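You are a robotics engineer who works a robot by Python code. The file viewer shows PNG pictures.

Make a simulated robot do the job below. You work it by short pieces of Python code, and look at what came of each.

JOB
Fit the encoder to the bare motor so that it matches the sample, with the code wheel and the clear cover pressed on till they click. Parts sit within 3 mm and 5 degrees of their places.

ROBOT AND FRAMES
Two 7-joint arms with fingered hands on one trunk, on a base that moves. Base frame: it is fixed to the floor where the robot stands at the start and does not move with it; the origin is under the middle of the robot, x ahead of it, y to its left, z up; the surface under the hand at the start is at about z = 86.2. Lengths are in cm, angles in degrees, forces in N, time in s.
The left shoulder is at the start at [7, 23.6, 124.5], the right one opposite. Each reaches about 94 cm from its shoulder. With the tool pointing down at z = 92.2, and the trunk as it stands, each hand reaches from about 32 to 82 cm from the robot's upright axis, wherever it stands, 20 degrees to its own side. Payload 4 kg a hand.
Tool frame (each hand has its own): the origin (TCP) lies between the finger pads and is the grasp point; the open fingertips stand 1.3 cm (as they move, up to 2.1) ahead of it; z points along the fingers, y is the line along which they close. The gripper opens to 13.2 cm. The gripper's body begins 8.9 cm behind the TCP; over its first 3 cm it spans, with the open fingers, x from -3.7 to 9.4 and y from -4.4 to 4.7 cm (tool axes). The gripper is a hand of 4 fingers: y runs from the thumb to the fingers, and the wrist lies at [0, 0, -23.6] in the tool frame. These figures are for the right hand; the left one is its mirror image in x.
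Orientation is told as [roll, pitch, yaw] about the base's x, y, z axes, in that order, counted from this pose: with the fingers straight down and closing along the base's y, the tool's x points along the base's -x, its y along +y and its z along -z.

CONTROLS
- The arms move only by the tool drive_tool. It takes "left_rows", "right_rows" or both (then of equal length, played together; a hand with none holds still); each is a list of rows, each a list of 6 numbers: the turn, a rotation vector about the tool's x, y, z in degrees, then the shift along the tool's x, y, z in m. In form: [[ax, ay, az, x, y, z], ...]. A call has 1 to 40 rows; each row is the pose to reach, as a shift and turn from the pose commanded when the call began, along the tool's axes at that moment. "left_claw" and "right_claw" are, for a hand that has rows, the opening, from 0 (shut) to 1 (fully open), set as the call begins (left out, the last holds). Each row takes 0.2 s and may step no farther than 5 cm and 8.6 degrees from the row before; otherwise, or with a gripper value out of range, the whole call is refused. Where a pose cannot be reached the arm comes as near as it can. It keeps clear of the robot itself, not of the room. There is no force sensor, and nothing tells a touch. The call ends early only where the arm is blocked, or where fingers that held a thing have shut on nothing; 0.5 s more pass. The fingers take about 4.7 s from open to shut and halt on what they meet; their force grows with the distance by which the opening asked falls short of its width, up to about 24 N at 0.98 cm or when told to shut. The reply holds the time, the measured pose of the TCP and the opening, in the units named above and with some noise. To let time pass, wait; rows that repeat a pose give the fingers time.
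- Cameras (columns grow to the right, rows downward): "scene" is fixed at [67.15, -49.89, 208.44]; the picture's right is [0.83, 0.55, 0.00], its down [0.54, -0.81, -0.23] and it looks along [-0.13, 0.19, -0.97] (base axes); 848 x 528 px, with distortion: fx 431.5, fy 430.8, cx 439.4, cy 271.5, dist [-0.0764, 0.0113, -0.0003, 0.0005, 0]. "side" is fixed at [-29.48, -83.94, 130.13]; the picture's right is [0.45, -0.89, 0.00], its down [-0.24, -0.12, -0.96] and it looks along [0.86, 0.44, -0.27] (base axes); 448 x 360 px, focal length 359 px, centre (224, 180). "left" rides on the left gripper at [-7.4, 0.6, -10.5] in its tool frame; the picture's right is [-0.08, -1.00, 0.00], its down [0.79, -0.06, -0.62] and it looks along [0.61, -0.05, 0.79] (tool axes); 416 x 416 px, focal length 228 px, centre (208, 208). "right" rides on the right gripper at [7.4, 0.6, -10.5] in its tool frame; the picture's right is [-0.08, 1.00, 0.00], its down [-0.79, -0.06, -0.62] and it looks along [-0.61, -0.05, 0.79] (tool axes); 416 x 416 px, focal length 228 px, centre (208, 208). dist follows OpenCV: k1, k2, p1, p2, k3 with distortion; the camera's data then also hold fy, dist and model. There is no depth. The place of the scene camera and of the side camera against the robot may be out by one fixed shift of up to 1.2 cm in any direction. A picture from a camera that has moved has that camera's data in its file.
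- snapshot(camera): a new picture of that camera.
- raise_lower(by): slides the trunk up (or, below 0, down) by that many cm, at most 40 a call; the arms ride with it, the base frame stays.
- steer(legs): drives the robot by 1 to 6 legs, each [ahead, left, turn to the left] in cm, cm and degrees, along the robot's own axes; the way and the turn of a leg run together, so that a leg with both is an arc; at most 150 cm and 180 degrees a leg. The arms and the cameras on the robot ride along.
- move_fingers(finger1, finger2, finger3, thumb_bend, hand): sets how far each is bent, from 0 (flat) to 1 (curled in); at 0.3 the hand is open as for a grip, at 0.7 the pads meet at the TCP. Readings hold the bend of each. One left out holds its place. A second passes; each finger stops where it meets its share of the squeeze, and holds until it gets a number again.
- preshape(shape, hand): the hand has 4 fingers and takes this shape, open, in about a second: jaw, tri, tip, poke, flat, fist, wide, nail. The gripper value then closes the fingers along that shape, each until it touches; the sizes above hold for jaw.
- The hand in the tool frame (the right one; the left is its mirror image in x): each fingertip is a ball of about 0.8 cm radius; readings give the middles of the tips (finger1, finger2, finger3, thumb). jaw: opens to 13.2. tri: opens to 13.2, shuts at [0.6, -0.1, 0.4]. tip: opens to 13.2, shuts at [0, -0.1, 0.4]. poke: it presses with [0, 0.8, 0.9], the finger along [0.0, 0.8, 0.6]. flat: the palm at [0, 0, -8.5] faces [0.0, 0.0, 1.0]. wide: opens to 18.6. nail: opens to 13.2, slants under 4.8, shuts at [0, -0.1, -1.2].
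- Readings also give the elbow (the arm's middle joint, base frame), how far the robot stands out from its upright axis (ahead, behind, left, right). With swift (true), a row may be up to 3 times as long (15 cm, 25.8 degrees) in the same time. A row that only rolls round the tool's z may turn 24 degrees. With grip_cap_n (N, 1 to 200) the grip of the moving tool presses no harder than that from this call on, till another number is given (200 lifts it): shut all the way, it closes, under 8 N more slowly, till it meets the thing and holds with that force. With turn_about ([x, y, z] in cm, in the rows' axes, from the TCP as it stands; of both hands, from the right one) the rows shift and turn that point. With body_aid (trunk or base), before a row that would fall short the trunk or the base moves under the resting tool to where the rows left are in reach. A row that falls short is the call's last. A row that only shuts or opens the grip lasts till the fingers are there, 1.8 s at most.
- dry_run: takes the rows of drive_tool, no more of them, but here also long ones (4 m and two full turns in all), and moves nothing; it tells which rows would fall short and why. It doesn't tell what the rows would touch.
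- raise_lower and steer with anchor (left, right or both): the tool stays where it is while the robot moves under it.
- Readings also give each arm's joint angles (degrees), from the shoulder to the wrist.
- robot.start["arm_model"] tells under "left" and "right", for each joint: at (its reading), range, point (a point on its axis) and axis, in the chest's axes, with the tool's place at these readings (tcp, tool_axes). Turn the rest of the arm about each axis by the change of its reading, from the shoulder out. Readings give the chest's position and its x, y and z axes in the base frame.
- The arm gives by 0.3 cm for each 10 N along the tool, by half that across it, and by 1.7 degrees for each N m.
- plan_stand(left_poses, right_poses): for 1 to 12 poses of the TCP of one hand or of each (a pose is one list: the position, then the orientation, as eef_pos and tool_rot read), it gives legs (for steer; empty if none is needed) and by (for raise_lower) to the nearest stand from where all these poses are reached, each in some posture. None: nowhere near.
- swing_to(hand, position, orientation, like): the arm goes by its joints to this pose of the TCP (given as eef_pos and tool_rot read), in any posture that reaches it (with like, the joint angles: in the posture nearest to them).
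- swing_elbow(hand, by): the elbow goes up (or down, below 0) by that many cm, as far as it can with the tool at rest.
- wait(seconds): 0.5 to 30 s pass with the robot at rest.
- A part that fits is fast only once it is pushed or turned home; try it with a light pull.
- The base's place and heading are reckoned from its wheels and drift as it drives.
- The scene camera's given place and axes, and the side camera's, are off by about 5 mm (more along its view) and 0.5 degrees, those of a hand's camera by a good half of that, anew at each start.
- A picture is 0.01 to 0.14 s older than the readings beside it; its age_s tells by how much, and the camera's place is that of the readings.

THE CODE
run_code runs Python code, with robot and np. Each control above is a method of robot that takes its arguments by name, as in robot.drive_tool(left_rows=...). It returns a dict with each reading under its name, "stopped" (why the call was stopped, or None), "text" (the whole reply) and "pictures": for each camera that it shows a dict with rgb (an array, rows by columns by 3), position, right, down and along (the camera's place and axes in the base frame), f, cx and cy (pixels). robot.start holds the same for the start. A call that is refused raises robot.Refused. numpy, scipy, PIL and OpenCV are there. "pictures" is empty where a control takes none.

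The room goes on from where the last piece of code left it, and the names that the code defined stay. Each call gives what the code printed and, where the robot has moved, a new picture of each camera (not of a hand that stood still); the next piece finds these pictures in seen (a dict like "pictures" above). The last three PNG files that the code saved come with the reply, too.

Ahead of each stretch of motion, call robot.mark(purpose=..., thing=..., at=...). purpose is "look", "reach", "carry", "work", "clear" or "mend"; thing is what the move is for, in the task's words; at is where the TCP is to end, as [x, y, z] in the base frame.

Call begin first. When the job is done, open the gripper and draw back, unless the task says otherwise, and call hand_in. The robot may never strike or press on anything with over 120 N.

Request:
begin()

```text
The code runs in /workdir/runs/start0.
time_s: 0.0
left_eef_pos: [48.51, 2.24, 115.61]
left_tool_rot: [0.2, 0.0, 0.0]
left_opening: 13.18
left_shape: jaw
left_bend: [0.3, 0.3, 0.3, 0.3]
left_fingertips: [[-2.34, 7.39, 0.39], [0.03, 7.35, 0.54], [2.25, 7.31, 0.43], [-0.03, -7.58, 0.37]]
left_joint angles: [139.6, 10.3, -116.3, 97.9, -67.4, 45.9, -94.5]
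left_elbow: [30.39, 27.19, 150.04]
right_eef_pos: [40.16, -39.02, 121.12]
right_tool_rot: [0.2, 0.0, 0.1]
right_opening: 13.21
right_shape: jaw
right_bend: [0.3, 0.3, 0.3, 0.3]
right_fingertips: [[2.31, 7.42, 0.5], [-0.05, 7.42, 0.46], [-2.29, 7.37, 0.49], [0.01, -7.53, 0.4]]
right_joint angles: [0.3, 141.9, 14.0, 113.9, -73.3, 51.4, 38.7]
right_elbow: [9.73, -44.5, 152.15]
trunk travel left (down, up): [-72.4, 21.6]
robot x, y, heading: [0.16, -0.13, 0.0]
stands out: [58.5, 28.8, 33.6, 52.7]
chest position: [0.2, -0.21, 124.51]
chest axes: [[1.0, 0.0, -0.0028], [0.0, 1.0, 0.0012], [0.0028, -0.0012, 1.0]]
at 0 s; pictures: scene, right, left, side
```

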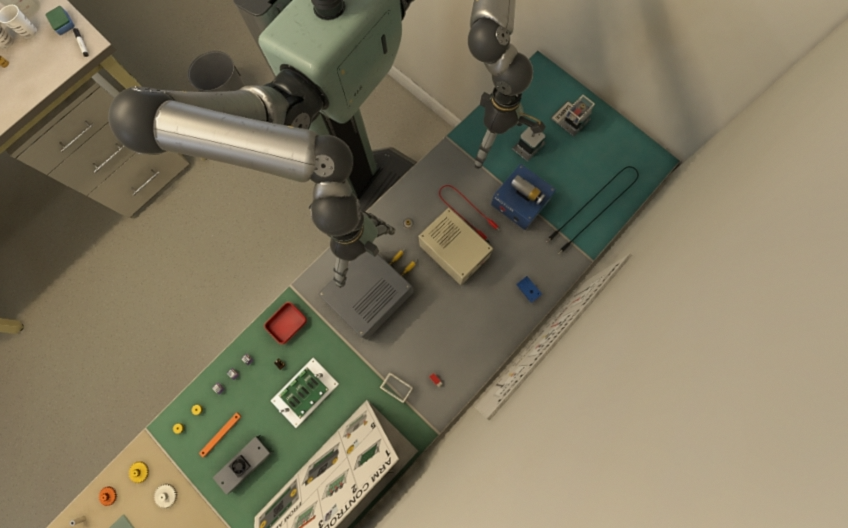

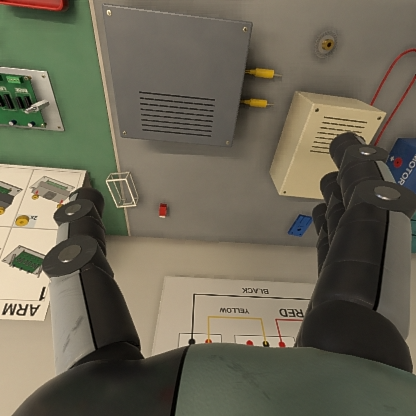

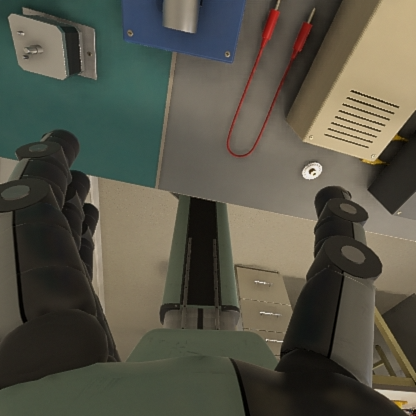

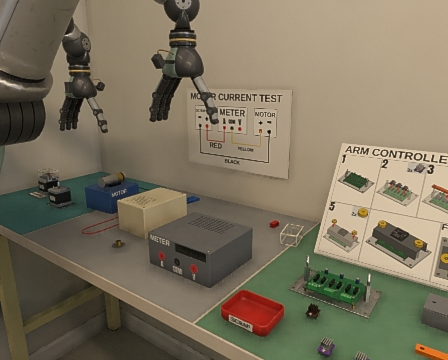

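```python
from PIL import Image
import cv2, os
print(robot.start.keys())
P=robot.start['pictures']
for k,v in P.items():
    print(k,{a:b for a,b in v.items() if a!='rgb'})
def crop(pic,box,s,name):
    im=Image.fromarray(pic['rgb'] if isinstance(pic,dict) else pic).crop(box)
    im=im.resize((int(im.width*s),int(im.height*s)),Image.BICUBIC); im.save(name)
crop(P['scene'],(480,70,640,200),7,'a.png')
crop(P['scene'],(360,190,580,420),5,'b.png')
crop(P['side'],(0,150,320,280),4,'c.png')
print(robot.start['arm_model'])
```

```text
dict_keys(['stopped', 'text', 'time_s', 'left_eef_pos', 'left_tool_rot', 'left_opening', 'left_shape', 'left_bend', 'left_fingertips', 'left_joint angles', 'left_elbow', 'right_eef_pos', 'right_tool_rot', 'right_opening', 'right_shape', 'right_bend', 'right_fingertips', 'right_joint angles', 'right_elbow', 'trunk travel left (down, up)', 'robot x, y, heading', 'stands out', 'chest position', 'chest axes', 'pictures', 'arm_model'])
scene {'position': array([ 67.15, -49.89, 208.44]), 'right': array([0.8335, 0.5525, 0.    ]), 'down': array([ 0.5378, -0.8112, -0.2295]), 'along': array([-0.1268,  0.1913, -0.9733]), 'f': 431.5, 'cx': 439.4, 'cy': 271.5, 'fy': 430.8, 'dist': array([-0.0764,  0.0113, -0.0003,  0.0005,  0.    ]), 'model': 'radial', 'age_s': 0.076}
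right {'position': array([ 32.79, -38.4 , 131.76]), 'right': array([7.82e-02, 9.97e-01, 7.00e-04]), 'down': array([ 0.7845, -0.0619,  0.617 ]), 'along': array([ 0.6151, -0.0477, -0.787 ]), 'f': 227.8, 'cx': 208.0, 'cy': 208.0, 'age_s': 0.039}
left {'position': array([ 55.99,   2.89, 125.96]), 'right': array([ 7.610e-02, -9.971e-01, -6.000e-04]), 'down': array([-0.7829, -0.0601,  0.6193]), 'along': array([-0.6175, -0.0467, -0.7852]), 'f': 227.8, 'cx': 208.0, 'cy': 208.0, 'age_s': 0.034}
side {'position': array([-29.48, -83.94, 130.13]), 'right': array([ 0.4545, -0.8907,  0.    ]), 'down': array([-0.2437, -0.1243, -0.9619]), 'along': array([ 0.8568,  0.4372, -0.2736]), 'f': 358.6, 'cx': 224.0, 'cy': 180.0, 'age_s': 0.093}
{'left': {'at': [139.58, 10.28, -116.29, 97.91, -67.39, 45.9, -94.55], 'range': [[-66.0, 170.0], [-23.0, 147.0], [-147.0, 147.0], [2.0, 144.0], [-84.0, 84.0], [-115.0, 115.0], [-172.0, 172.0]], 'point': [[6.66, 16.38, 0.03], [6.66, 23.7, 0.02], [13.28, 25.57, 7.84], [30.13, 27.16, 25.58], [42.1, 2.16, 20.42], [47.74, 2.6, 14.98], [47.76, 2.59, 9.48]], 'axis': [[0.0, -1.0, 0.0012], [-0.7631, 0.0008, 0.6463], [-0.6359, -0.1793, -0.7506], [0.6331, 0.4351, -0.6403], [-0.6906, -0.0563, -0.721], [-0.0795, 0.9968, -0.0016], [-0.0044, 0.0013, 1.0]], 'slides': [False, False, False, False, False, False, False], 'tcp': [47.84, 2.57, -8.65], 'tool_axes': [[-1.0, -0.0002, -0.0044], [-0.0002, 1.0, -0.0013], [0.0044, -0.0013, -1.0]]}, 'right': {'at': [0.34, 141.93, 13.97, 113.87, -73.28, 51.43, 38.7], 'range': [[-66.0, 170.0], [-23.0, 147.0], [-147.0, 147.0], [2.0, 144.0], [-84.0, 84.0], [-115.0, 115.0], [-172.0, 172.0]], 'point': [[6.66, -16.08, 0.07], [6.66, -23.4, 0.07], [6.59, -29.82, 8.29], [9.46, -44.19, 27.94], [35.58, -33.86, 25.49], [39.44, -38.66, 20.62], [39.47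, -38.66, 15.12]], 'axis': [[0.0, -1.0, 0.0012], [-1.0, 0.0, -0.0086], [-0.0068, -0.6157, 0.7879], [-0.2465, 0.7647, 0.5954], [0.386, -0.4861, 0.7841], [0.7805, 0.6252, 0.0034], [0.0049, -0.0007, -1.0]], 'slides': [False, False, False, False, False, False, False], 'tcp': [39.56, -38.67, -3.02], 'tool_axes': [[-1.0, 0.0001, -0.0049], [0.0001, 1.0, -0.0007], [0.0049, -0.0007, -1.0]]}}
at 0 s; pictures: a.png, b.png, c.png
```

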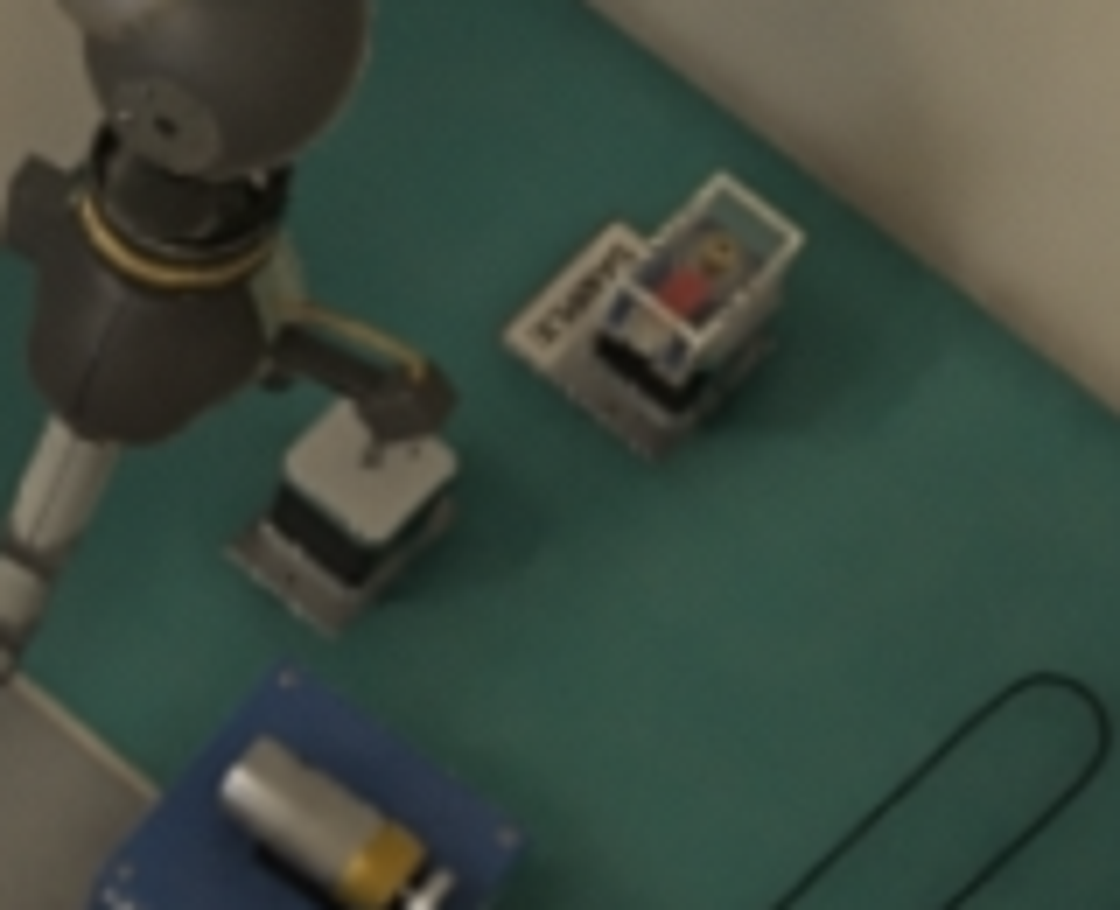

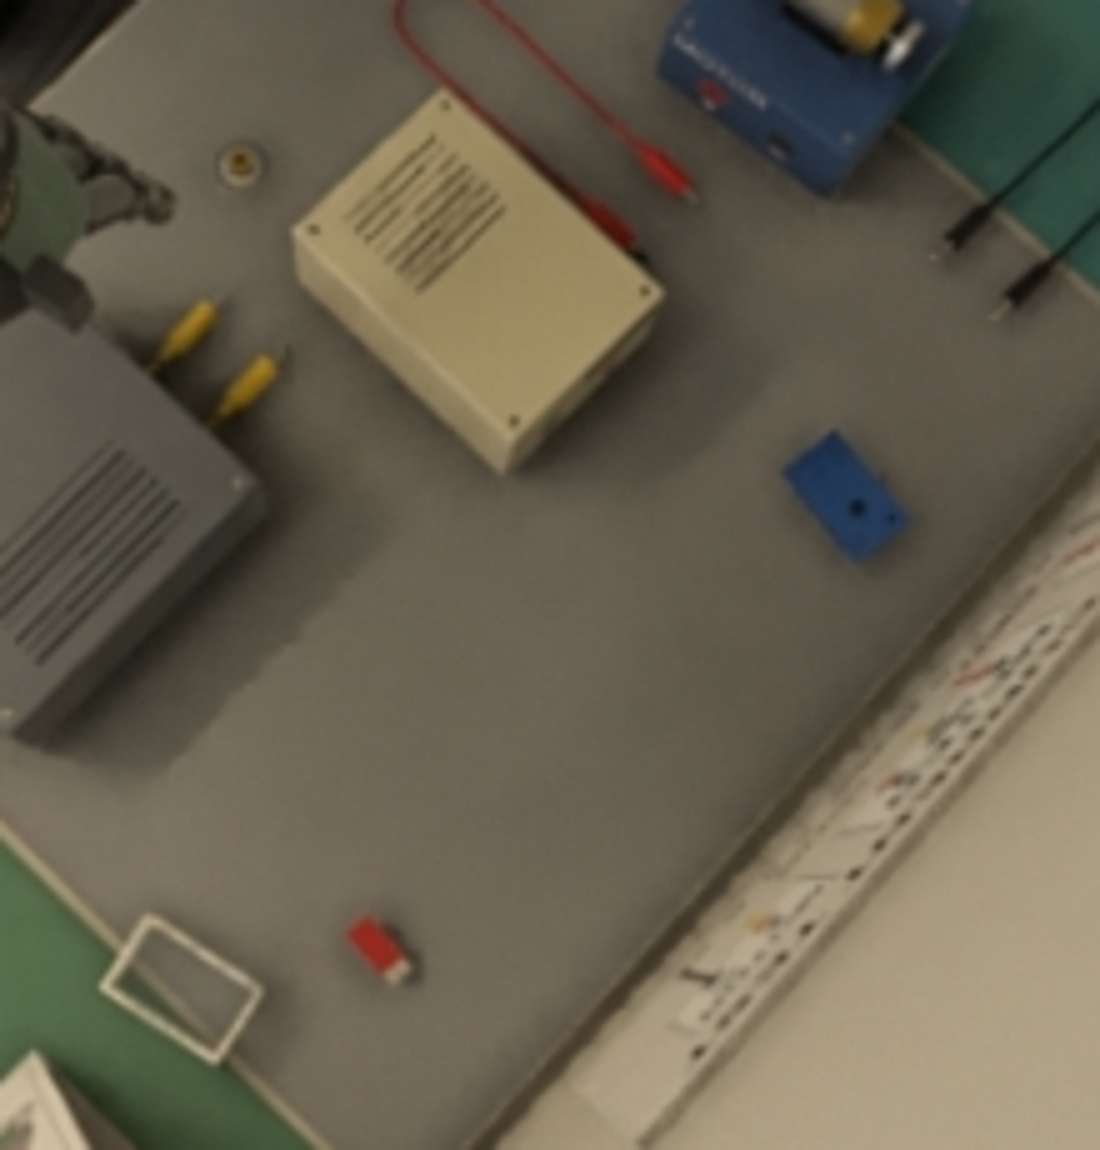

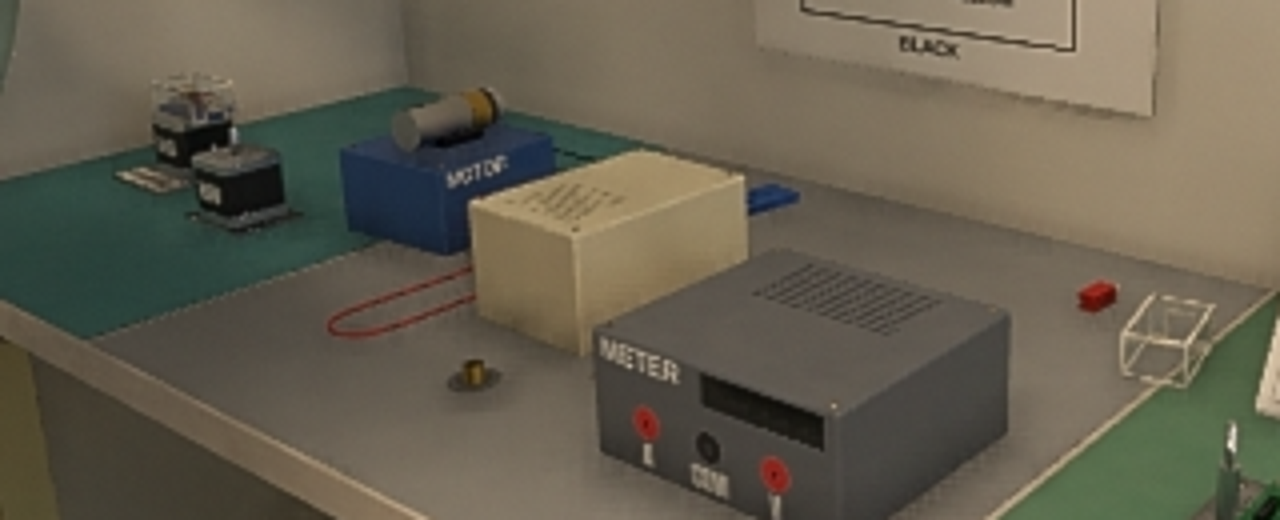

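```python
def ray(pic,u,v):
    if 'dist' in pic:
        K=np.array([[pic['f'],0,pic['cx']],[0,pic['fy'],pic['cy']],[0,0,1]])
        x,y=cv2.undistortPoints(np.array([[[u,v]]],float),K,np.array(pic['dist'])).ravel()
    else:
        x=(u-pic['cx'])/pic['f']; y=(v-pic['cy'])/pic['f']
    d=np.array(pic['along'])+x*np.array(pic['right'])+y*np.array(pic['down'])
    return np.array(pic['position'],float),d/np.linalg.norm(d)
def onz(pic,u,v,z):
    o,d=ray(pic,u,v); return o+d*(z-o[2])/d[2]
def proj(pic,p):
    q=np.atleast_2d(np.array(p,float))-pic['position']
    x=q@pic['right'];y=q@pic['down'];z=q@pic['along']
    x=x/z;y=y/z
    if 'dist' in pic:
        k1,k2,p1,p2,k3=pic['dist'];r2=x*x+y*y;s=1+k1*r2+k2*r2*r2+k3*r2**3
        x,y=x*s+2*p1*x*y+p2*(r2+2*x*x),y*s+p1*(r2+2*y*y)+2*p2*x*y
    return np.stack([pic['f']*x+pic['cx'],pic.get('fy',pic['f'])*y+pic['cy']],-1).squeeze()
def tri(obs):
    A=np.zeros((3,3));b=np.zeros(3)
    rs=[ray(*o) for o in obs]
    for o,d in rs:
        M=np.eye(3)-np.outer(d,d);A+=M;b+=M@o
    p=np.linalg.solve(A,b)
    return p,[np.linalg.norm(np.cross(p-o,d)) for o,d in rs]
np.set_printoptions(precision=2,suppress=True)
S=P['scene']
for n,(u,v,z) in dict(wheel=(408,223,86.5),base=(529,289.5,86.6),red=(435.5,380,87),cover=(396.5,388,89),motor=(533,136,91),sample=(581,108,92)).items():
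    print(n,onz(S,u,v,z))
print(tri([(S,408,223),(P['left'],312,171),(P['right'],326,45),(P['side'],118.5,244)]))
crop(P['left'],(0,0,130,110),8,'a.png')
crop(P['right'],(90,160,200,240),9,'b.png')
crop(P['right'],(270,190,330,250),12,'c.png')
```

```text
wheel [ 35.21 -18.68  86.5 ]
base [ 75.75 -16.13  86.6 ]
red [ 67.36 -52.14  87.  ]
cover [ 59.79 -59.68  89.  ]
motor [52.14 24.5  91.  ]
sample [59.76 40.89 92.  ]
(array([ 35.85, -19.05,  87.1 ]), [np.float64(0.4990251657081661), np.float64(0.31794286472129824), np.float64(0.7499533581437724), np.float64(0.297175150988743)])
at 0 s; pictures: a.png, b.png, c.png
```

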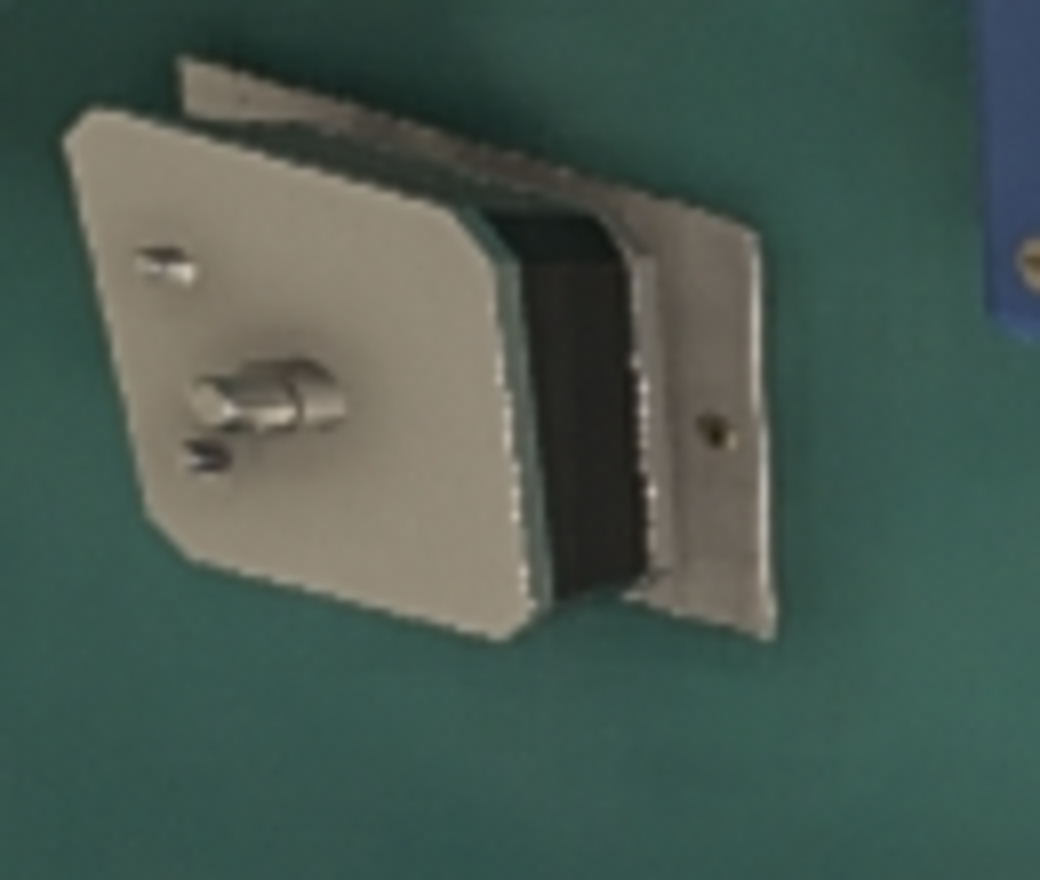

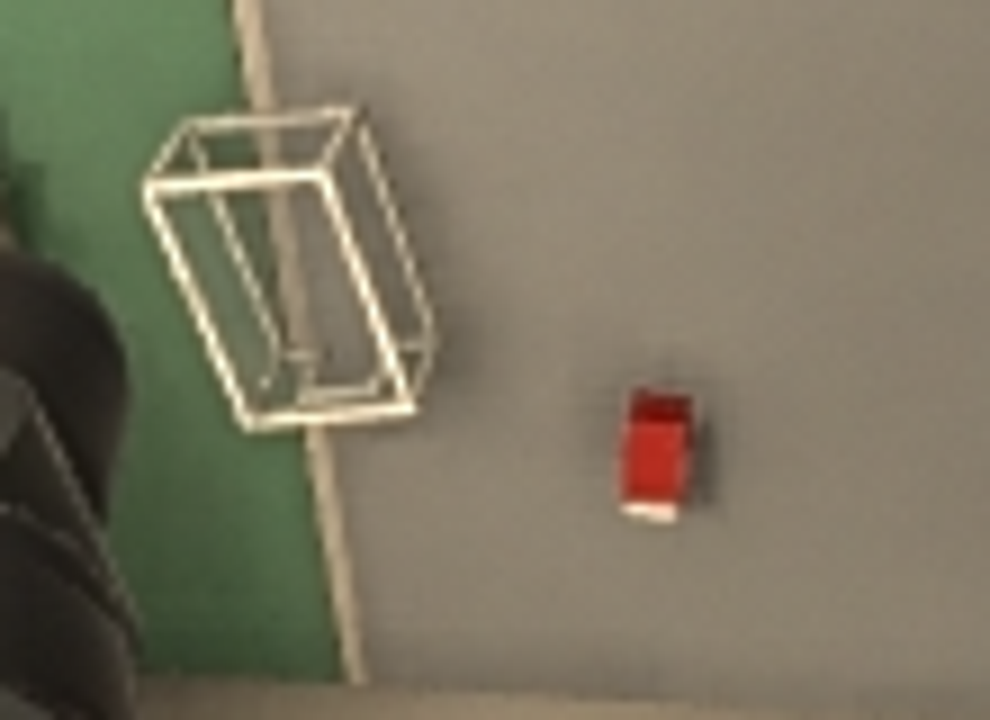

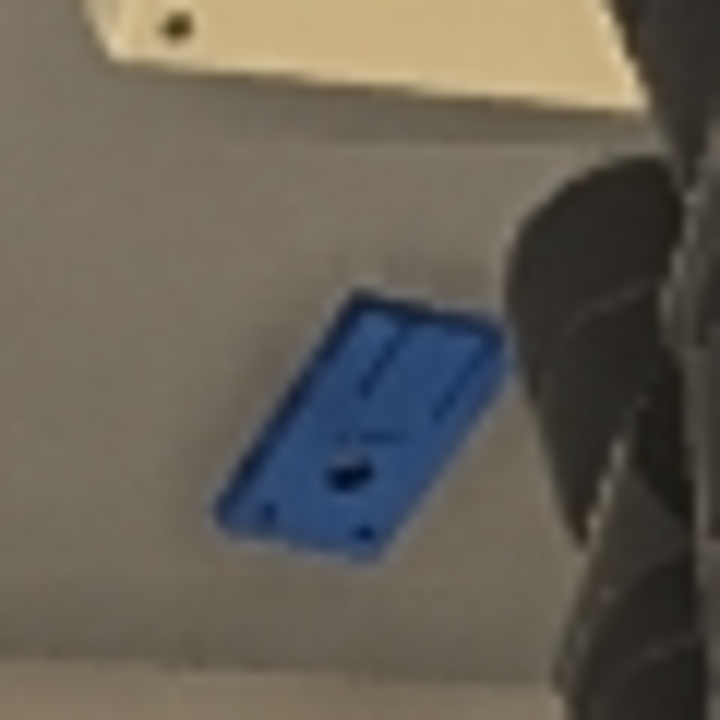

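```python
from scipy.spatial.transform import Rotation as Rot, Slerp
from scipy.optimize import least_squares
import time
t=time.time()
r=robot.snapshot(camera='scene'); print(r.keys(), r['text'], time.time()-t)
def avg(cam,n=8):
    rs=[robot.snapshot(camera=cam) for i in range(n)]
    ps=[r['pictures'][cam] for r in rs]
    p=dict(ps[0]); p['f32']=np.mean([q['rgb'].astype(np.float32) for q in ps],0); p['rgb']=np.clip(p['f32']+.5,0,255).astype(np.uint8)
    for k in ['position','right','down','along']:
        p[k]=np.mean([q[k] for q in ps],0)
    p['sd']=np.std([q['position'] for q in ps],0)
    return p
A0={c:avg(c) for c in ['scene','side','left','right']}
print(time.time()-t,[A0[c]['sd'] for c in A0])
S=A0['scene']
for n,(u,v,z) in dict(c1=(538,50,86.2),c2=(681,162,86.2),c3=(440,433,86.2),c4=(292,286,86.2),c5=(447,137,86.2)).items():
    print(n,onz(S,u,v,z))
print('psu',tri([(S,360+295/5,190+232/5),(A0['side'],577/4,150+237/4),(A0['right'],296,91)]))
print('meter',tri([(S,360+258/5,190+483/5),(A0['side'],783/4,150+251/4),(A0['right'],233,144)]))
print('motorbox',tri([(S,480+287/7,70+660/7),(A0['side'],342/4,150+150/4),(A0['left'],123,39)]))
print('shaft top',tri([(A0['side'],234/4,150+128/4),(A0['left'],210/8,402/8)]))
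crop(A0['side'],(25,160,90,215),16,'a.png')
crop(S,(500,85,610,170),10,'b.png')
crop(A0['side'],(170,180,320,260),8,'c.png')
```

```text
dict_keys(['stopped', 'text', 'taken', 'pictures']) taken 1.0948402881622314
10.53736925125122 [array([0., 0., 0.]), array([0., 0., 0.]), array([0., 0., 0.]), array([0., 0., 0.])]
c1 [36.32 57.31 86.2 ]
c2 [95.6  46.67 86.2 ]
c3 [ 76.16 -63.2   86.2 ]
c4 [ 17.81 -53.23  86.2 ]
c5 [29.01 11.99 86.2 ]
psu (array([ 41.59, -24.08,  95.57]), [np.float64(1.6906205105253693), np.float64(0.7547803268420269), np.float64(2.20373429062224)])
meter (array([ 48.44, -35.33,  94.8 ]), [np.float64(0.1754640952286568), np.float64(0.1898949359283369), np.float64(0.11540790884816422)])
motorbox (array([54.29, 12.55, 93.77]), [np.float64(0.12397622079931718), np.float64(0.0396510207700326), np.float64(0.09196144354120889)])
shaft top (array([52.4 , 23.36, 94.73]), [np.float64(0.13069012890668505), np.float64(0.13069012890669118)])
at 0 s; pictures: a.png, b.png, c.png
```

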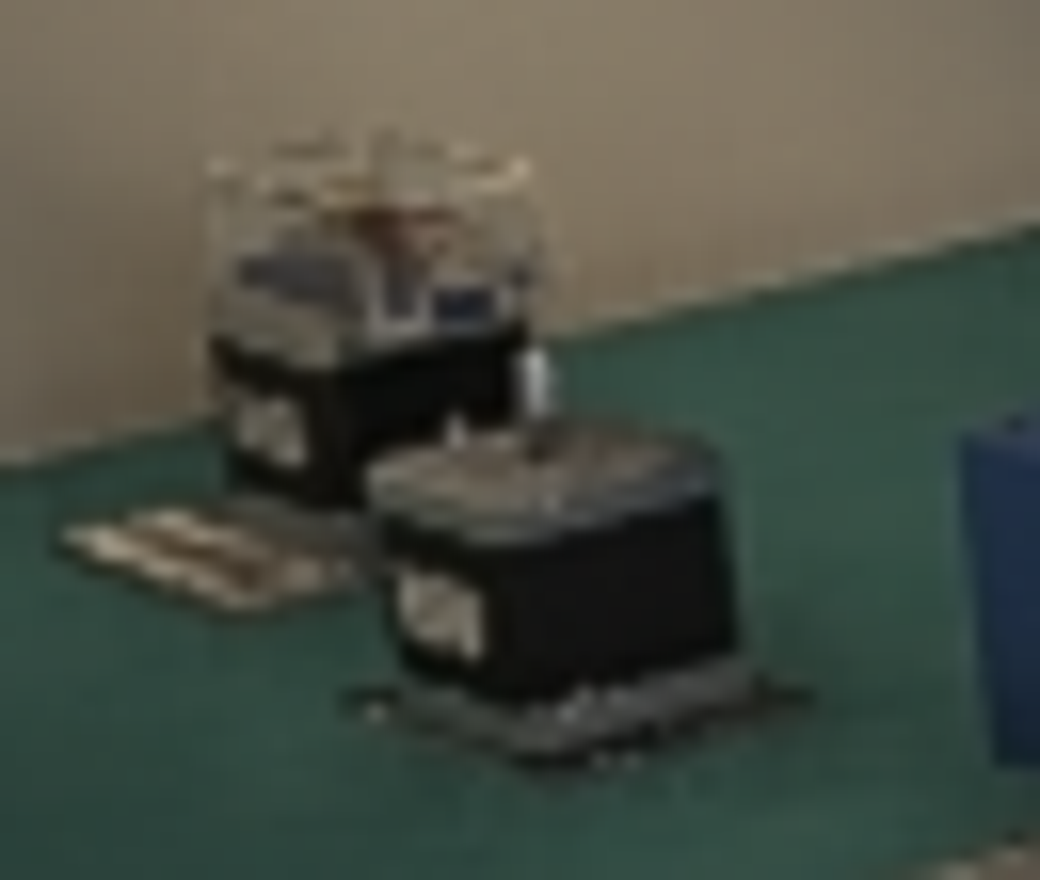

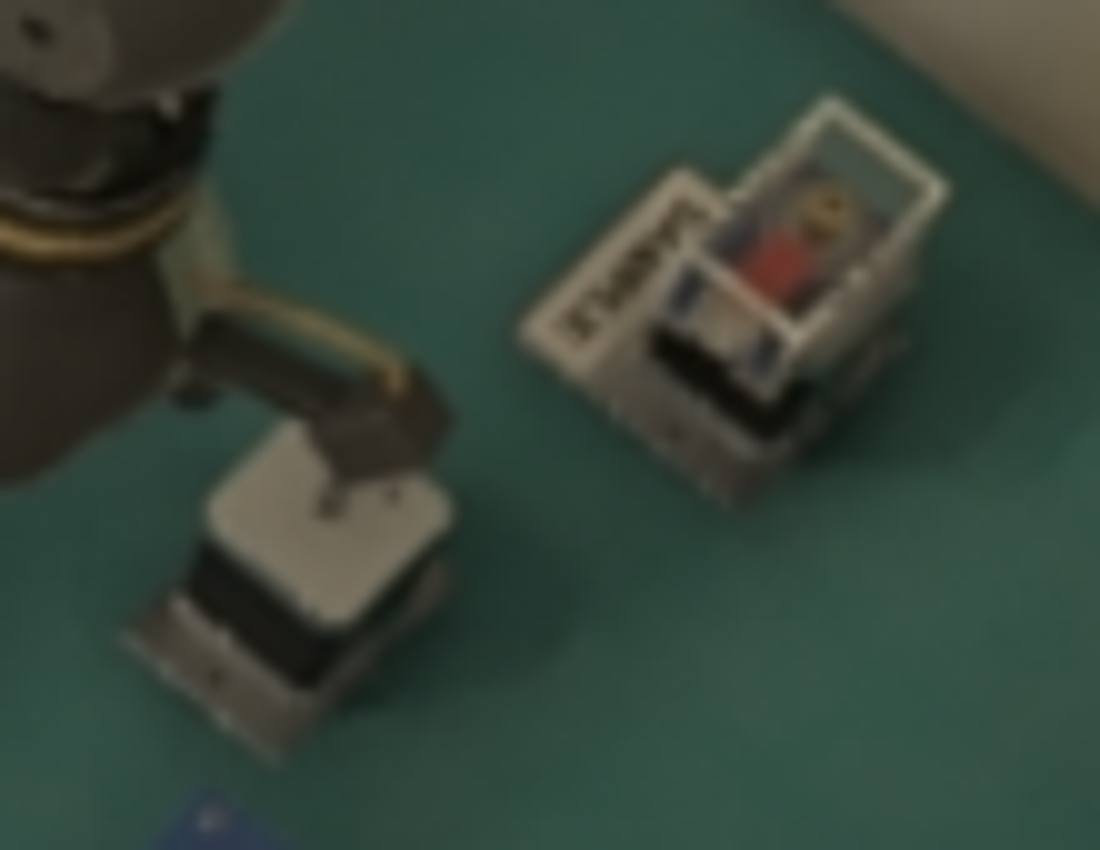

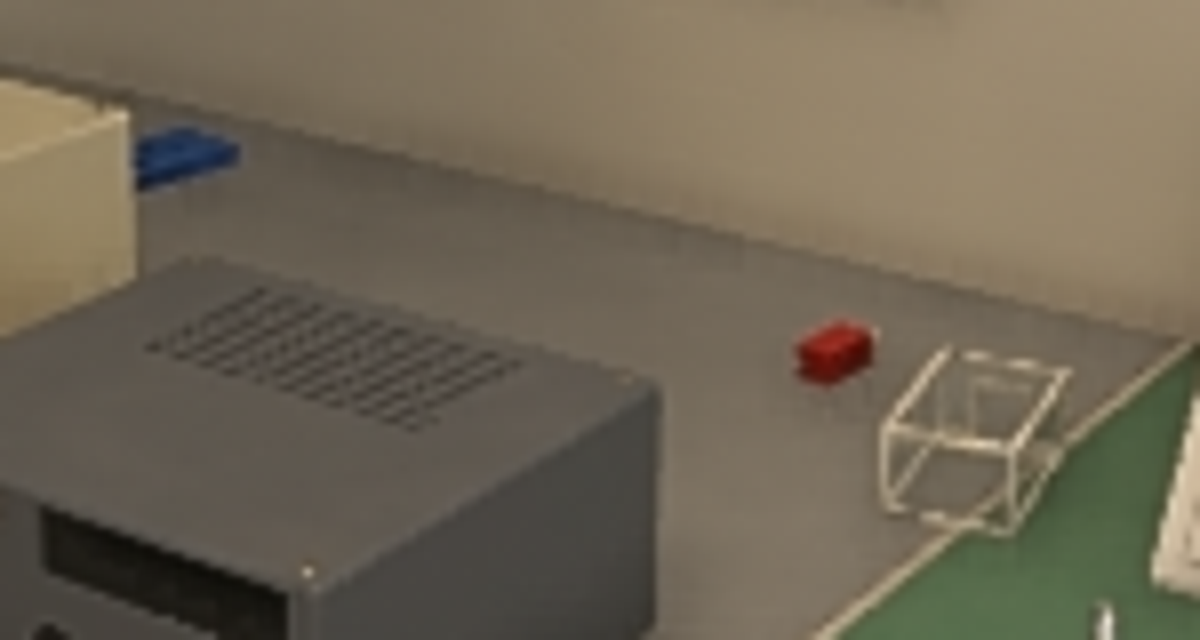

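```python
R0=np.diag([-1.,1,-1])
def Rm(rpy): return Rot.from_euler('xyz',rpy,degrees=True).as_matrix()@R0
def rpy(R): return Rot.from_matrix(R@R0.T).as_euler('xyz',degrees=True)
AM=robot.start['arm_model']
last=dict(robot.start)
def fk(h,q,chest=None,pts=False):
    m=AM[h]; R=np.eye(3); t=np.zeros(3); PP=[]
    for i in range(7):
        p=np.array(m['point'][i]);a=np.array(m['axis'][i]);a=a/np.linalg.norm(a)
        PP.append(R@p+t)
        Ri=Rot.from_rotvec(a*np.radians(q[i]-m['at'][i])).as_matrix()
        t=t+R@(p-Ri@p); R=R@Ri
    cp=np.array(last['chest position'] if chest is None else chest); C=np.array(last['chest axes']).T
    p=C@(R@np.array(m['tcp'])+t)+cp; Rt=C@R@np.array(m['tool_axes']).T
    if pts: return p,Rt,[C@x+cp for x in PP]
    return p,Rt
def ik(h,p,R,q0,chest=None,w=0.002):
    rg=np.array(AM[h]['range']);q0=np.clip(q0,rg[:,0]+2.1,rg[:,1]-2.1)
    def f(q):
        a,B=fk(h,q,chest); return np.r_[a-p,np.degrees(Rot.from_matrix(B.T@R).as_rotvec())*.3,w*(q-q0)]
    s=least_squares(f,q0,bounds=(rg[:,0]+2,rg[:,1]-2),max_nfev=60)
    return s.x,np.linalg.norm(s.fun[:6])
print(fk('right',last['right_joint angles'])[0],fk('left',last['left_joint angles'])[0])
poses=dict(base=[75,-16,87.5,0,0,-20],mot80=[52,22,93.5,0,0,80],motm100=[52,22,93.5,0,0,-100],mot0=[52,23,95,0,0,0],wheel=[35.8,-19,88,0,0,0],wheel80=[35.8,-19,88,0,0,80],red=[67.4,-52,87.7,0,0,-15],red2=[67.4,-52,87.7,0,0,165],cov=[59.8,-59.7,89,0,0,5],cov2=[59.8,-59.7,89,0,0,-175])
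for n,p in poses.items():
    r=robot.plan_stand(right_poses=[p]); print(n,r['text'])
    q,e=ik('right',np.array(p[:3]),Rm(p[3:]),np.array(last['right_joint angles'])); print('   ',q,round(e,2))
print(robot.plan_stand(right_poses=list(poses.values()))['text'])
```

```text
[ 39.74 -38.87 121.3 ] [ 48.03   2.39 115.75]
base legs: [[15.0, 0.0, 0.0]]
by: 0.0
    [-64.   145.    37.54  92.05 -24.79   9.69  81.04] 13.38
mot80 legs: [[15.0, 7.5, 0.0]]
by: 0.0
    [-64.   145.    57.11 123.52 -20.94   0.48   7.84] 23.98
motm100 legs: [[0.0, 7.5, 0.0], [0.0, 0.0, 15.0]]
by: 10.0
    [-64.   145.    54.5  123.4  -17.68  -1.39 170.  ] 24.48
mot0 legs: [[7.5, 7.5, 0.0]]
by: 0.0
    [-64.   145.    58.72 123.44 -21.3    0.88  88.72] 24.2
wheel legs: []
by: 0.0
    [-62.99 145.    44.38 135.48 -54.17  -3.63  90.36] 0.0
wheel80 legs: []
by: 0.0
    [-62.99 145.    44.39 135.48 -54.19  -3.63  10.36] 0.0
red legs: [[15.0, 0.0, 0.0]]
by: 0.0
    [-64.   145.     8.15  67.06 -21.03  34.22  60.6 ] 4.15
red2 legs: [[15.0, 0.0, 0.0]]
by: 0.0
    [ -64.    145.      8.15   67.06  -21.02   34.22 -119.39] 4.15
cov legs: [[7.5, -7.5, 0.0]]
by: 0.0
    [-64.   144.99  -6.81  62.37 -10.9   45.87  42.04] 1.03
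cov2 legs: [[7.5, -7.5, 0.0]]
by: 0.0
    [  90.3    38.03 -124.77   19.94  -76.91   32.33  160.67] 0.03
legs: [[30.0, 7.5, 0.0]]
by: 20.0
at 0 s; pictures: scene, side
```

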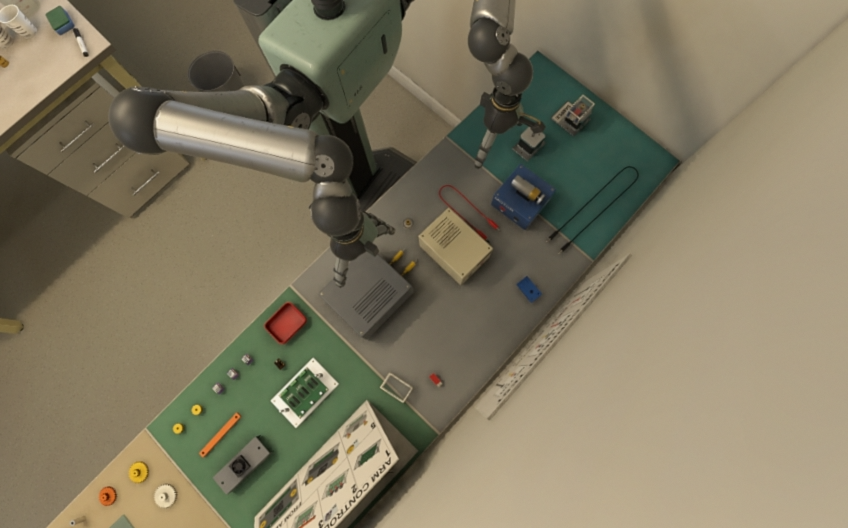

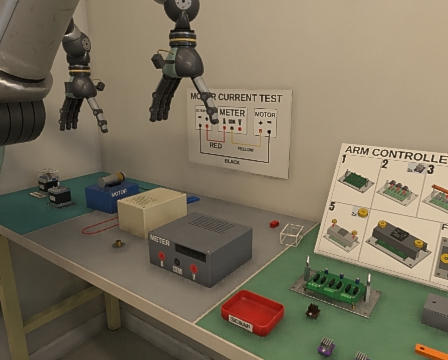

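```python
def rodr(a,th):
    K=np.array([[0,-a[2],a[1]],[a[2],0,-a[0]],[-a[1],a[0],0]]);return np.eye(3)+np.sin(th)*K+(1-np.cos(th))*K@K
MM={h:dict(p=np.array(AM[h]['point']),a=np.array(AM[h]['axis'])/np.linalg.norm(AM[h]['axis'],axis=1)[:,None],at=np.array(AM[h]['at']),tcp=np.array(AM[h]['tcp']),T=np.array(AM[h]['tool_axes']).T,rg=np.array(AM[h]['range'])) for h in AM}
def fkc(h,q):
    m=MM[h];R=np.eye(3);t=np.zeros(3);PP=np.zeros((7,3));AA=np.zeros((7,3))
    for i in range(7):
        PP[i]=R@m['p'][i]+t;AA[i]=R@m['a'][i]
        Ri=rodr(m['a'][i],np.radians(q[i]-m['at'][i]));t=t+R@(m['p'][i]-Ri@m['p'][i]);R=R@Ri
    return R@m['tcp']+t,R@m['T'],PP,AA
def ikc(h,p,R,q0,mar=4,it=60):
    m=MM[h];lo=m['rg'][:,0]+mar;hi=m['rg'][:,1]-mar;q=np.clip(np.array(q0,float),lo,hi)
    for k in range(it):
        a,B,PP,AA=fkc(h,q)
        e=np.r_[p-a,20*cv2.Rodrigues(R@B.T)[0].ravel()]
        if np.linalg.norm(e)<0.02:break
        J=np.vstack([np.cross(AA,a-PP).T,20*AA.T])
        for _ in range(2):
            dq=np.degrees(J.T@np.linalg.solve(J@J.T+1.0*np.eye(6),e))
            bl=((q<=lo)&(dq<0))|((q>=hi)&(dq>0))
            if not bl.any():break
            J[:,bl]=0
        dq*=min(1,20/np.abs(dq).max());q=np.clip(q+dq,lo,hi)
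    return q,np.linalg.norm(e),PP
def tochest(pose,st):
    C=Rot.from_euler('z',st[2],degrees=True).as_matrix();cp=np.array([st[0]+.5,st[1]-.2,124.5+st[3]])
    return C.T@(np.array(pose[:3])-cp),C.T@Rm(pose[3:]),C,cp
rng=np.random.default_rng(0)
def allik(h,pose,st,n=25):
    p,R,C,cp=tochest(pose,st);out=[]
    for i in range(n):
        q,e,PP=ikc(h,p,R,rng.uniform(MM[h]['rg'][:,0],MM[h]['rg'][:,1]))
        if e<0.1: out.append((q,C@PP[3]+cp))
    return out
np.set_printoptions(precision=1,suppress=True,linewidth=160)
t=time.time()
for st in [(10,0,0,0),(10,0,10,-10)]:
  print(st)
  for n in ['base','mot80','motm100','wheel','red','cov']:
    o=allik('right',poses[n],st); o.sort(key=lambda x:x[0][0])
    print(n,len(o))
    for q,e in o[::max(1,len(o)//4)]: print('    ',q,e)
print(time.time()-t)
crop(A0['scene'],(200,0,480,260),4,'a.png')
```

```text
(10, 0, 0, 0)
code5:23: RuntimeWarning: divide by zero encountered in scalar divide
  dq*=min(1,20/np.abs(dq).max());q=np.clip(q+dq,lo,hi)
base 2
     [  89.    16.9 -101.    57.2  -80.     5.5   60.9] [ 51.3 -30.8 123.5]
     [ 107.2    9.1 -143.    69.6  -46.2   32.2   85.3] [ 50.9 -27.2 132.5]
mot80 0
motm100 0
wheel 0
red 7
     [-62.  139.6  12.4  73.8 -36.3  34.6  50.8] [ 42.3 -45.6 134.6]
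     [-62.  139.5  12.6  73.8 -36.5  34.5  50.7] [ 42.3 -45.6 134.6]
     [-62.  139.5  12.5  73.8 -36.4  34.6  50.7] [ 42.3 -45.6 134.6]
     [  89.    55.2 -100.5   60.2  -80.     5.2   20.5] [ 39.5 -50.4 123.7]
     [ 89.4   3.8 101.4  60.2  80.    5.2 130.5] [ 51.6 -29.  123.7]
     [  94.2   54.6 -110.7   62.   -75.9   10.3   23.2] [ 39.7 -50.2 125.2]
     [111.6  14.  143.   73.8  36.4  34.6 100.3] [ 49.  -33.8 134.6]
cov 13
     [-62.  116.3  34.7  73.8 -64.4  19.7   3.7] [ 33.4 -53.9 130.4]
     [-54.9 121.5  18.7  76.6 -53.9  25.9  10.3] [ 34.4 -52.7 133.2]
     [  94.7   69.4 -106.1   68.6  -79.8    5.8   -5.5] [ 32.2 -55.1 125. ]
     [ 116.8   64.3 -143.    73.5  -65.6   18.8    2.9] [ 33.2 -54.1 130. ]
     [120.2  24.9 143.   81.5  25.4  35.1  60.9] [ 44.9 -39.9 138. ]
(10, 0, 10, -10)
base 7
     [ 107.1   34.3 -113.    78.4  -80.    16.6   72.7] [ 53.  -33.9 122.4]
     [ 108.    34.1 -114.6   78.7  -78.9   17.5   73.2] [ 52.9 -33.8 122.8]
     [ 108.9   33.8 -116.3   79.1  -77.8   18.4   73.7] [ 52.9 -33.7 123.2]
     [ 115.    31.2 -127.7   81.5  -69.2   24.6   77.8] [ 52.3 -32.7 126. ]
     [ 120.1   27.8 -138.    83.7  -60.    29.8   82.5] [ 51.7 -31.3 128.6]
     [122.7 -18.1 143.   85.6  50.5  33.9 145.2] [ 48.7  -8.1 130.7]
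     [122.7 -18.1 143.   85.6  50.5  33.9 145.2] [ 48.7  -8.1 130.7]
mot80 3
     [113.2 -11.8 -99.2  79.9 -80.   24.9  22.1] [ 49.7  -6.7 127.3]
     [ 114.2  -11.9 -100.5   80.3  -78.5   26.1   22.7] [ 49.5  -6.7 127.8]
     [ 118.1  -12.4 -105.1   82.   -72.5   30.3   25.4] [ 48.6  -6.7 129.6]
motm100 3
     [ 127.9  -14.6 -116.3   86.   -54.9   39.  -145.7] [ 45.5  -6.1 133.8]
     [ 136.6  -18.2 -126.5   89.1  -35.5   44.5 -135. ] [ 41.9  -5.  136.8]
     [ 138.2  -19.  -128.4   89.6  -31.6   45.3 -132.8] [ 41.2  -4.7 137.2]
wheel 0
red 6
     [-38.5 118.7  15.3  79.1 -67.8  26.7  32.9] [ 39.3 -49.4 126.4]
     [-35.5 140.6 -20.   87.  -22.8  42.   58.7] [ 42.4 -41.5 134.3]
     [-35.4 123.7   5.1  81.4 -58.7  31.7  37.8] [ 39.7 -48.  128.7]
     [-34.1 135.  -12.4  85.5 -35.9  39.6  51. ] [ 41.2 -43.9 132.9]
     [124.2  17.6 125.4  84.1  45.9  36.8  99. ] [ 50.7 -30.  131.4]
     [135.8  25.8 141.1  87.5  15.3  42.8  81.1] [ 46.6 -34.7 134.8]
cov 7
     [-18.4 129.  -27.   88.1 -41.   38.3  17.7] [ 35.  -47.9 133.5]
     [-11.8 106.7  -1.1  79.5 -80.   18.5  -2.3] [ 31.9 -54.  123.7]
     [-11.8 106.7  -1.1  79.5 -80.   18.5  -2.3] [ 31.9 -54.  123.7]
     [-11.8 106.7  -1.1  79.5 -80.   18.5  -2.3] [ 31.9 -54.  123.7]
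     [108.4  21.   97.8  79.9  78.6  19.6  83.3] [ 53.2 -32.  124.2]
     [117.6  22.  106.5  83.4  65.5  28.5  77.1] [ 51.4 -32.8 128.3]
     [119.7  22.4 108.4  84.3  62.   30.3  75.3] [ 50.8 -33.1 129.2]
2.860215187072754
at 0 s; pictures: a.png
```

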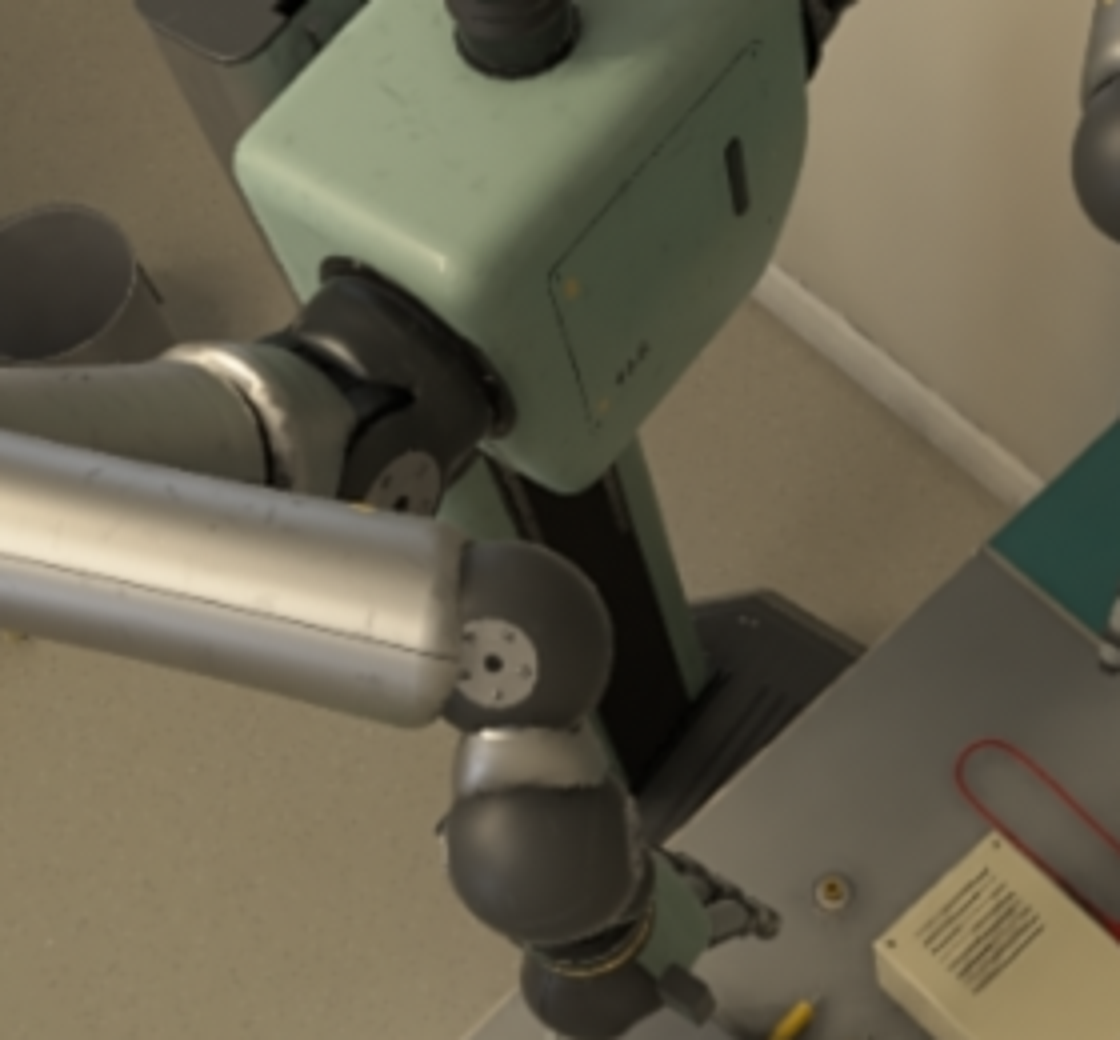

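```python
import warnings; warnings.filterwarnings('ignore')
seeds={'F':[[0,140,14,113,-73,51,38],[-50,130,12,80,-40,34,50],[-50,140,40,125,-50,10,70]],'N':[[139,10,-116,98,-67,46,90],[110,30,-120,75,-70,25,50],[120,0,-130,120,-50,20,100]]}
def reach(h,br,p,R=R0,mar=5):
    best=None
    for s in seeds[br]:
        s=np.array(s,float)
        if h=='left': s[6]*=-1
        q,e,PP=ikc(h,np.array(p,float),R,s,mar=mar,it=30)
        if e<.1 and ((br=='F')==(q[1]>90)): return q
    return None
t=time.time()
for dz in [-16,-26,-36]:
    print('dz',dz,' y from 50 to -80')
    for x in range(75,10,-5):
        print('%3d '%x+'   '.join(''.join(('#' if y else '0') if reach('right',br,[x,y,dz]) is not None else ('.' if y else '|') for y in range(50,-85,-5)) for br in 'FN'))
print(time.time()-t)
```

```text
dz -16  y from 50 to -80
 75 ..........|................   ..........|................
 70 ..........|................   ..........|................
 65 ..........|................   ..........0#######.........
 60 ..........|........#.......   .........#0########........
 55 ..........|.....#########..   ........##0########........
 50 ..........|....###########.   .......###0########........
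 45 ..........|...#############   .......###0#######.........
 40 ..........|..##############   .......###0######..........
 35 ..........|..#..###########   .......###0###..#..........
 30 ..........|........########   .......###0#...............
 25 ..........|.........#######   .......###0................
 20 ..........|.........#######   .......###|................
 15 ..........|...........#####   .......###|................
dz -26  y from 50 to -80
 75 ..........|................   ..........|................
 70 ..........|................   ..........|.######.........
 65 ..........|................   ..........0##########......
 60 ..........|......#####.....   .........#0###########.....
 55 ..........|.....#########..   ........##0#############...
 50 ..........|....###########.   .......###0#############...
 45 ..........|...#############   .......###0#########.......
 40 ..........|...#############   .......###0#######.........
 35 ..........|......##########   .......###0##..............
 30 ..........|........########   .......###0#...............
 25 ..........|.........#######   .......###0................
 20 ..........|.........#######   ........##|................
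 15 ..........|..........######   ..........|................
dz -36  y from 50 to -80
 75 ..........|................   ..........|................
 70 ..........|................   ..........|.######.........
 65 ..........|................   ..........0##########......
 60 ..........|................   .........#0############....
 55 ..........|......######....   ........##0#############...
 50 ..........|.....########...   .......###0##############..
 45 ..........|....##########..   .......###0###############.
 40 ..........|....###########.   .......###0###############.
 35 ..........|....############   .......###0########......##
 30 ..........|.......#########   .......###0#..............#
 25 ..........|........########   ........##0................
 20 ..........|.........#######   ........##|................
 15 ..........|.........#######   ..........|................
23.285598039627075
at 0 s; pictures: none, as the robot has not moved
```

```python
seeds['N']+= [[60,20,-60,90,-60,-20,60],[30,30,-30,100,-60,-20,30]]
def marg(h,pos,st):
    p,R,C,cp=tochest(list(pos)+[0,0,st[2]],st);b=0
    for m in (2,5,8,12):
        if reach(h,'N',p,R,mar=m) is None: break
        b=m
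    return b
T=dict(base=[75,-16,87.5],mot=[52,23,94],wheel=[35.8,-19,88],red=[67.4,-52,87.7],cov=[59.8,-59.7,89])
t=time.time()
for st in [(10,5,5,0),(12,8,0,0),(12,12,0,0),(12,12,0,6),(14,14,-5,0),(14,14,-5,8),(14,18,-10,0),(12,5,10,0),(12,5,10,10),(12,5,10,20),(12,12,0,20),(12,12,0,-8)]:
    print(st,'R',{n:marg('right',p,st) for n,p in T.items()},'L',{n:marg('left',T[n],st) for n in ['base','mot','wheel']})
print(time.time()-t)
S=A0['scene'];L=A0['left']
print('base corner',onz(S,200+765/4,590/4,20),onz(S,200+765/4,590/4,30))
for z in (95,100,105,110): print('chest low',z,onz(S,200+572/4,490/4,z))
for z in (130,135,140): print('chest top',z,onz(S,200+450/4,265/4,z))
print('edge',onz(L,160,188,86.2),onz(L,300,217,86.2))
for x in (0,5,10,15):
    o,d=ray(L,200,333); print(o+d*(x-o[0])/d[0])
```

```text
(10, 5, 5, 0) R {'base': 12, 'mot': 8, 'wheel': 0, 'red': 12, 'cov': 8} L {'base': 0, 'mot': 12, 'wheel': 0}
(12, 8, 0, 0) R {'base': 12, 'mot': 8, 'wheel': 0, 'red': 12, 'cov': 12} L {'base': 0, 'mot': 12, 'wheel': 0}
(12, 12, 0, 0) R {'base': 12, 'mot': 12, 'wheel': 0, 'red': 12, 'cov': 12} L {'base': 0, 'mot': 12, 'wheel': 0}
(12, 12, 0, 6) R {'base': 12, 'mot': 12, 'wheel': 0, 'red': 12, 'cov': 12} L {'base': 0, 'mot': 12, 'wheel': 0}
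(14, 14, -5, 0) R {'base': 12, 'mot': 12, 'wheel': 0, 'red': 12, 'cov': 12} L {'base': 0, 'mot': 8, 'wheel': 0}
(14, 14, -5, 8) R {'base': 12, 'mot': 12, 'wheel': 2, 'red': 12, 'cov': 12} L {'base': 0, 'mot': 12, 'wheel': 0}
(14, 18, -10, 0) R {'base': 12, 'mot': 12, 'wheel': 0, 'red': 0, 'cov': 0} L {'base': 0, 'mot': 8, 'wheel': 0}
(12, 5, 10, 0) R {'base': 12, 'mot': 12, 'wheel': 0, 'red': 12, 'cov': 2} L {'base': 0, 'mot': 12, 'wheel': 0}
(12, 5, 10, 10) R {'base': 12, 'mot': 12, 'wheel': 0, 'red': 12, 'cov': 12} L {'base': 0, 'mot': 12, 'wheel': 0}
(12, 5, 10, 20) R {'base': 12, 'mot': 12, 'wheel': 12, 'red': 12, 'cov': 12} L {'base': 0, 'mot': 12, 'wheel': 0}
(12, 12, 0, 20) R {'base': 12, 'mot': 12, 'wheel': 12, 'red': 0, 'cov': 2} L {'base': 0, 'mot': 12, 'wheel': 0}
(12, 12, 0, -8) R {'base': 12, 'mot': 12, 'wheel': 0, 'red': 8, 'cov': 5} L {'base': 0, 'mot': 12, 'wheel': 0}
1.4274959564208984
base corner [-11.1  25.8  20. ] [-6.9 21.8 30. ]
chest low 95 [ 3.1 -5.4 95. ]
chest low 100 [  5.9  -7.3 100. ]
chest low 105 [  8.8  -9.3 105. ]
chest low 110 [ 11.6 -11.3 110. ]
chest top 130 [  8.8 -11.6 130. ]
chest top 135 [ 12.5 -14.  135. ]
chest top 140 [ 16.3 -16.5 140. ]
edge [29.2 10.9 86.2] [ 23.7 -20.7  86.2]
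[  0.    0.5 102.2]
[  5.    0.7 104.3]
[ 10.    0.9 106.4]
[ 15.    1.1 108.6]
at 0 s; pictures: none, as the robot has not moved
```

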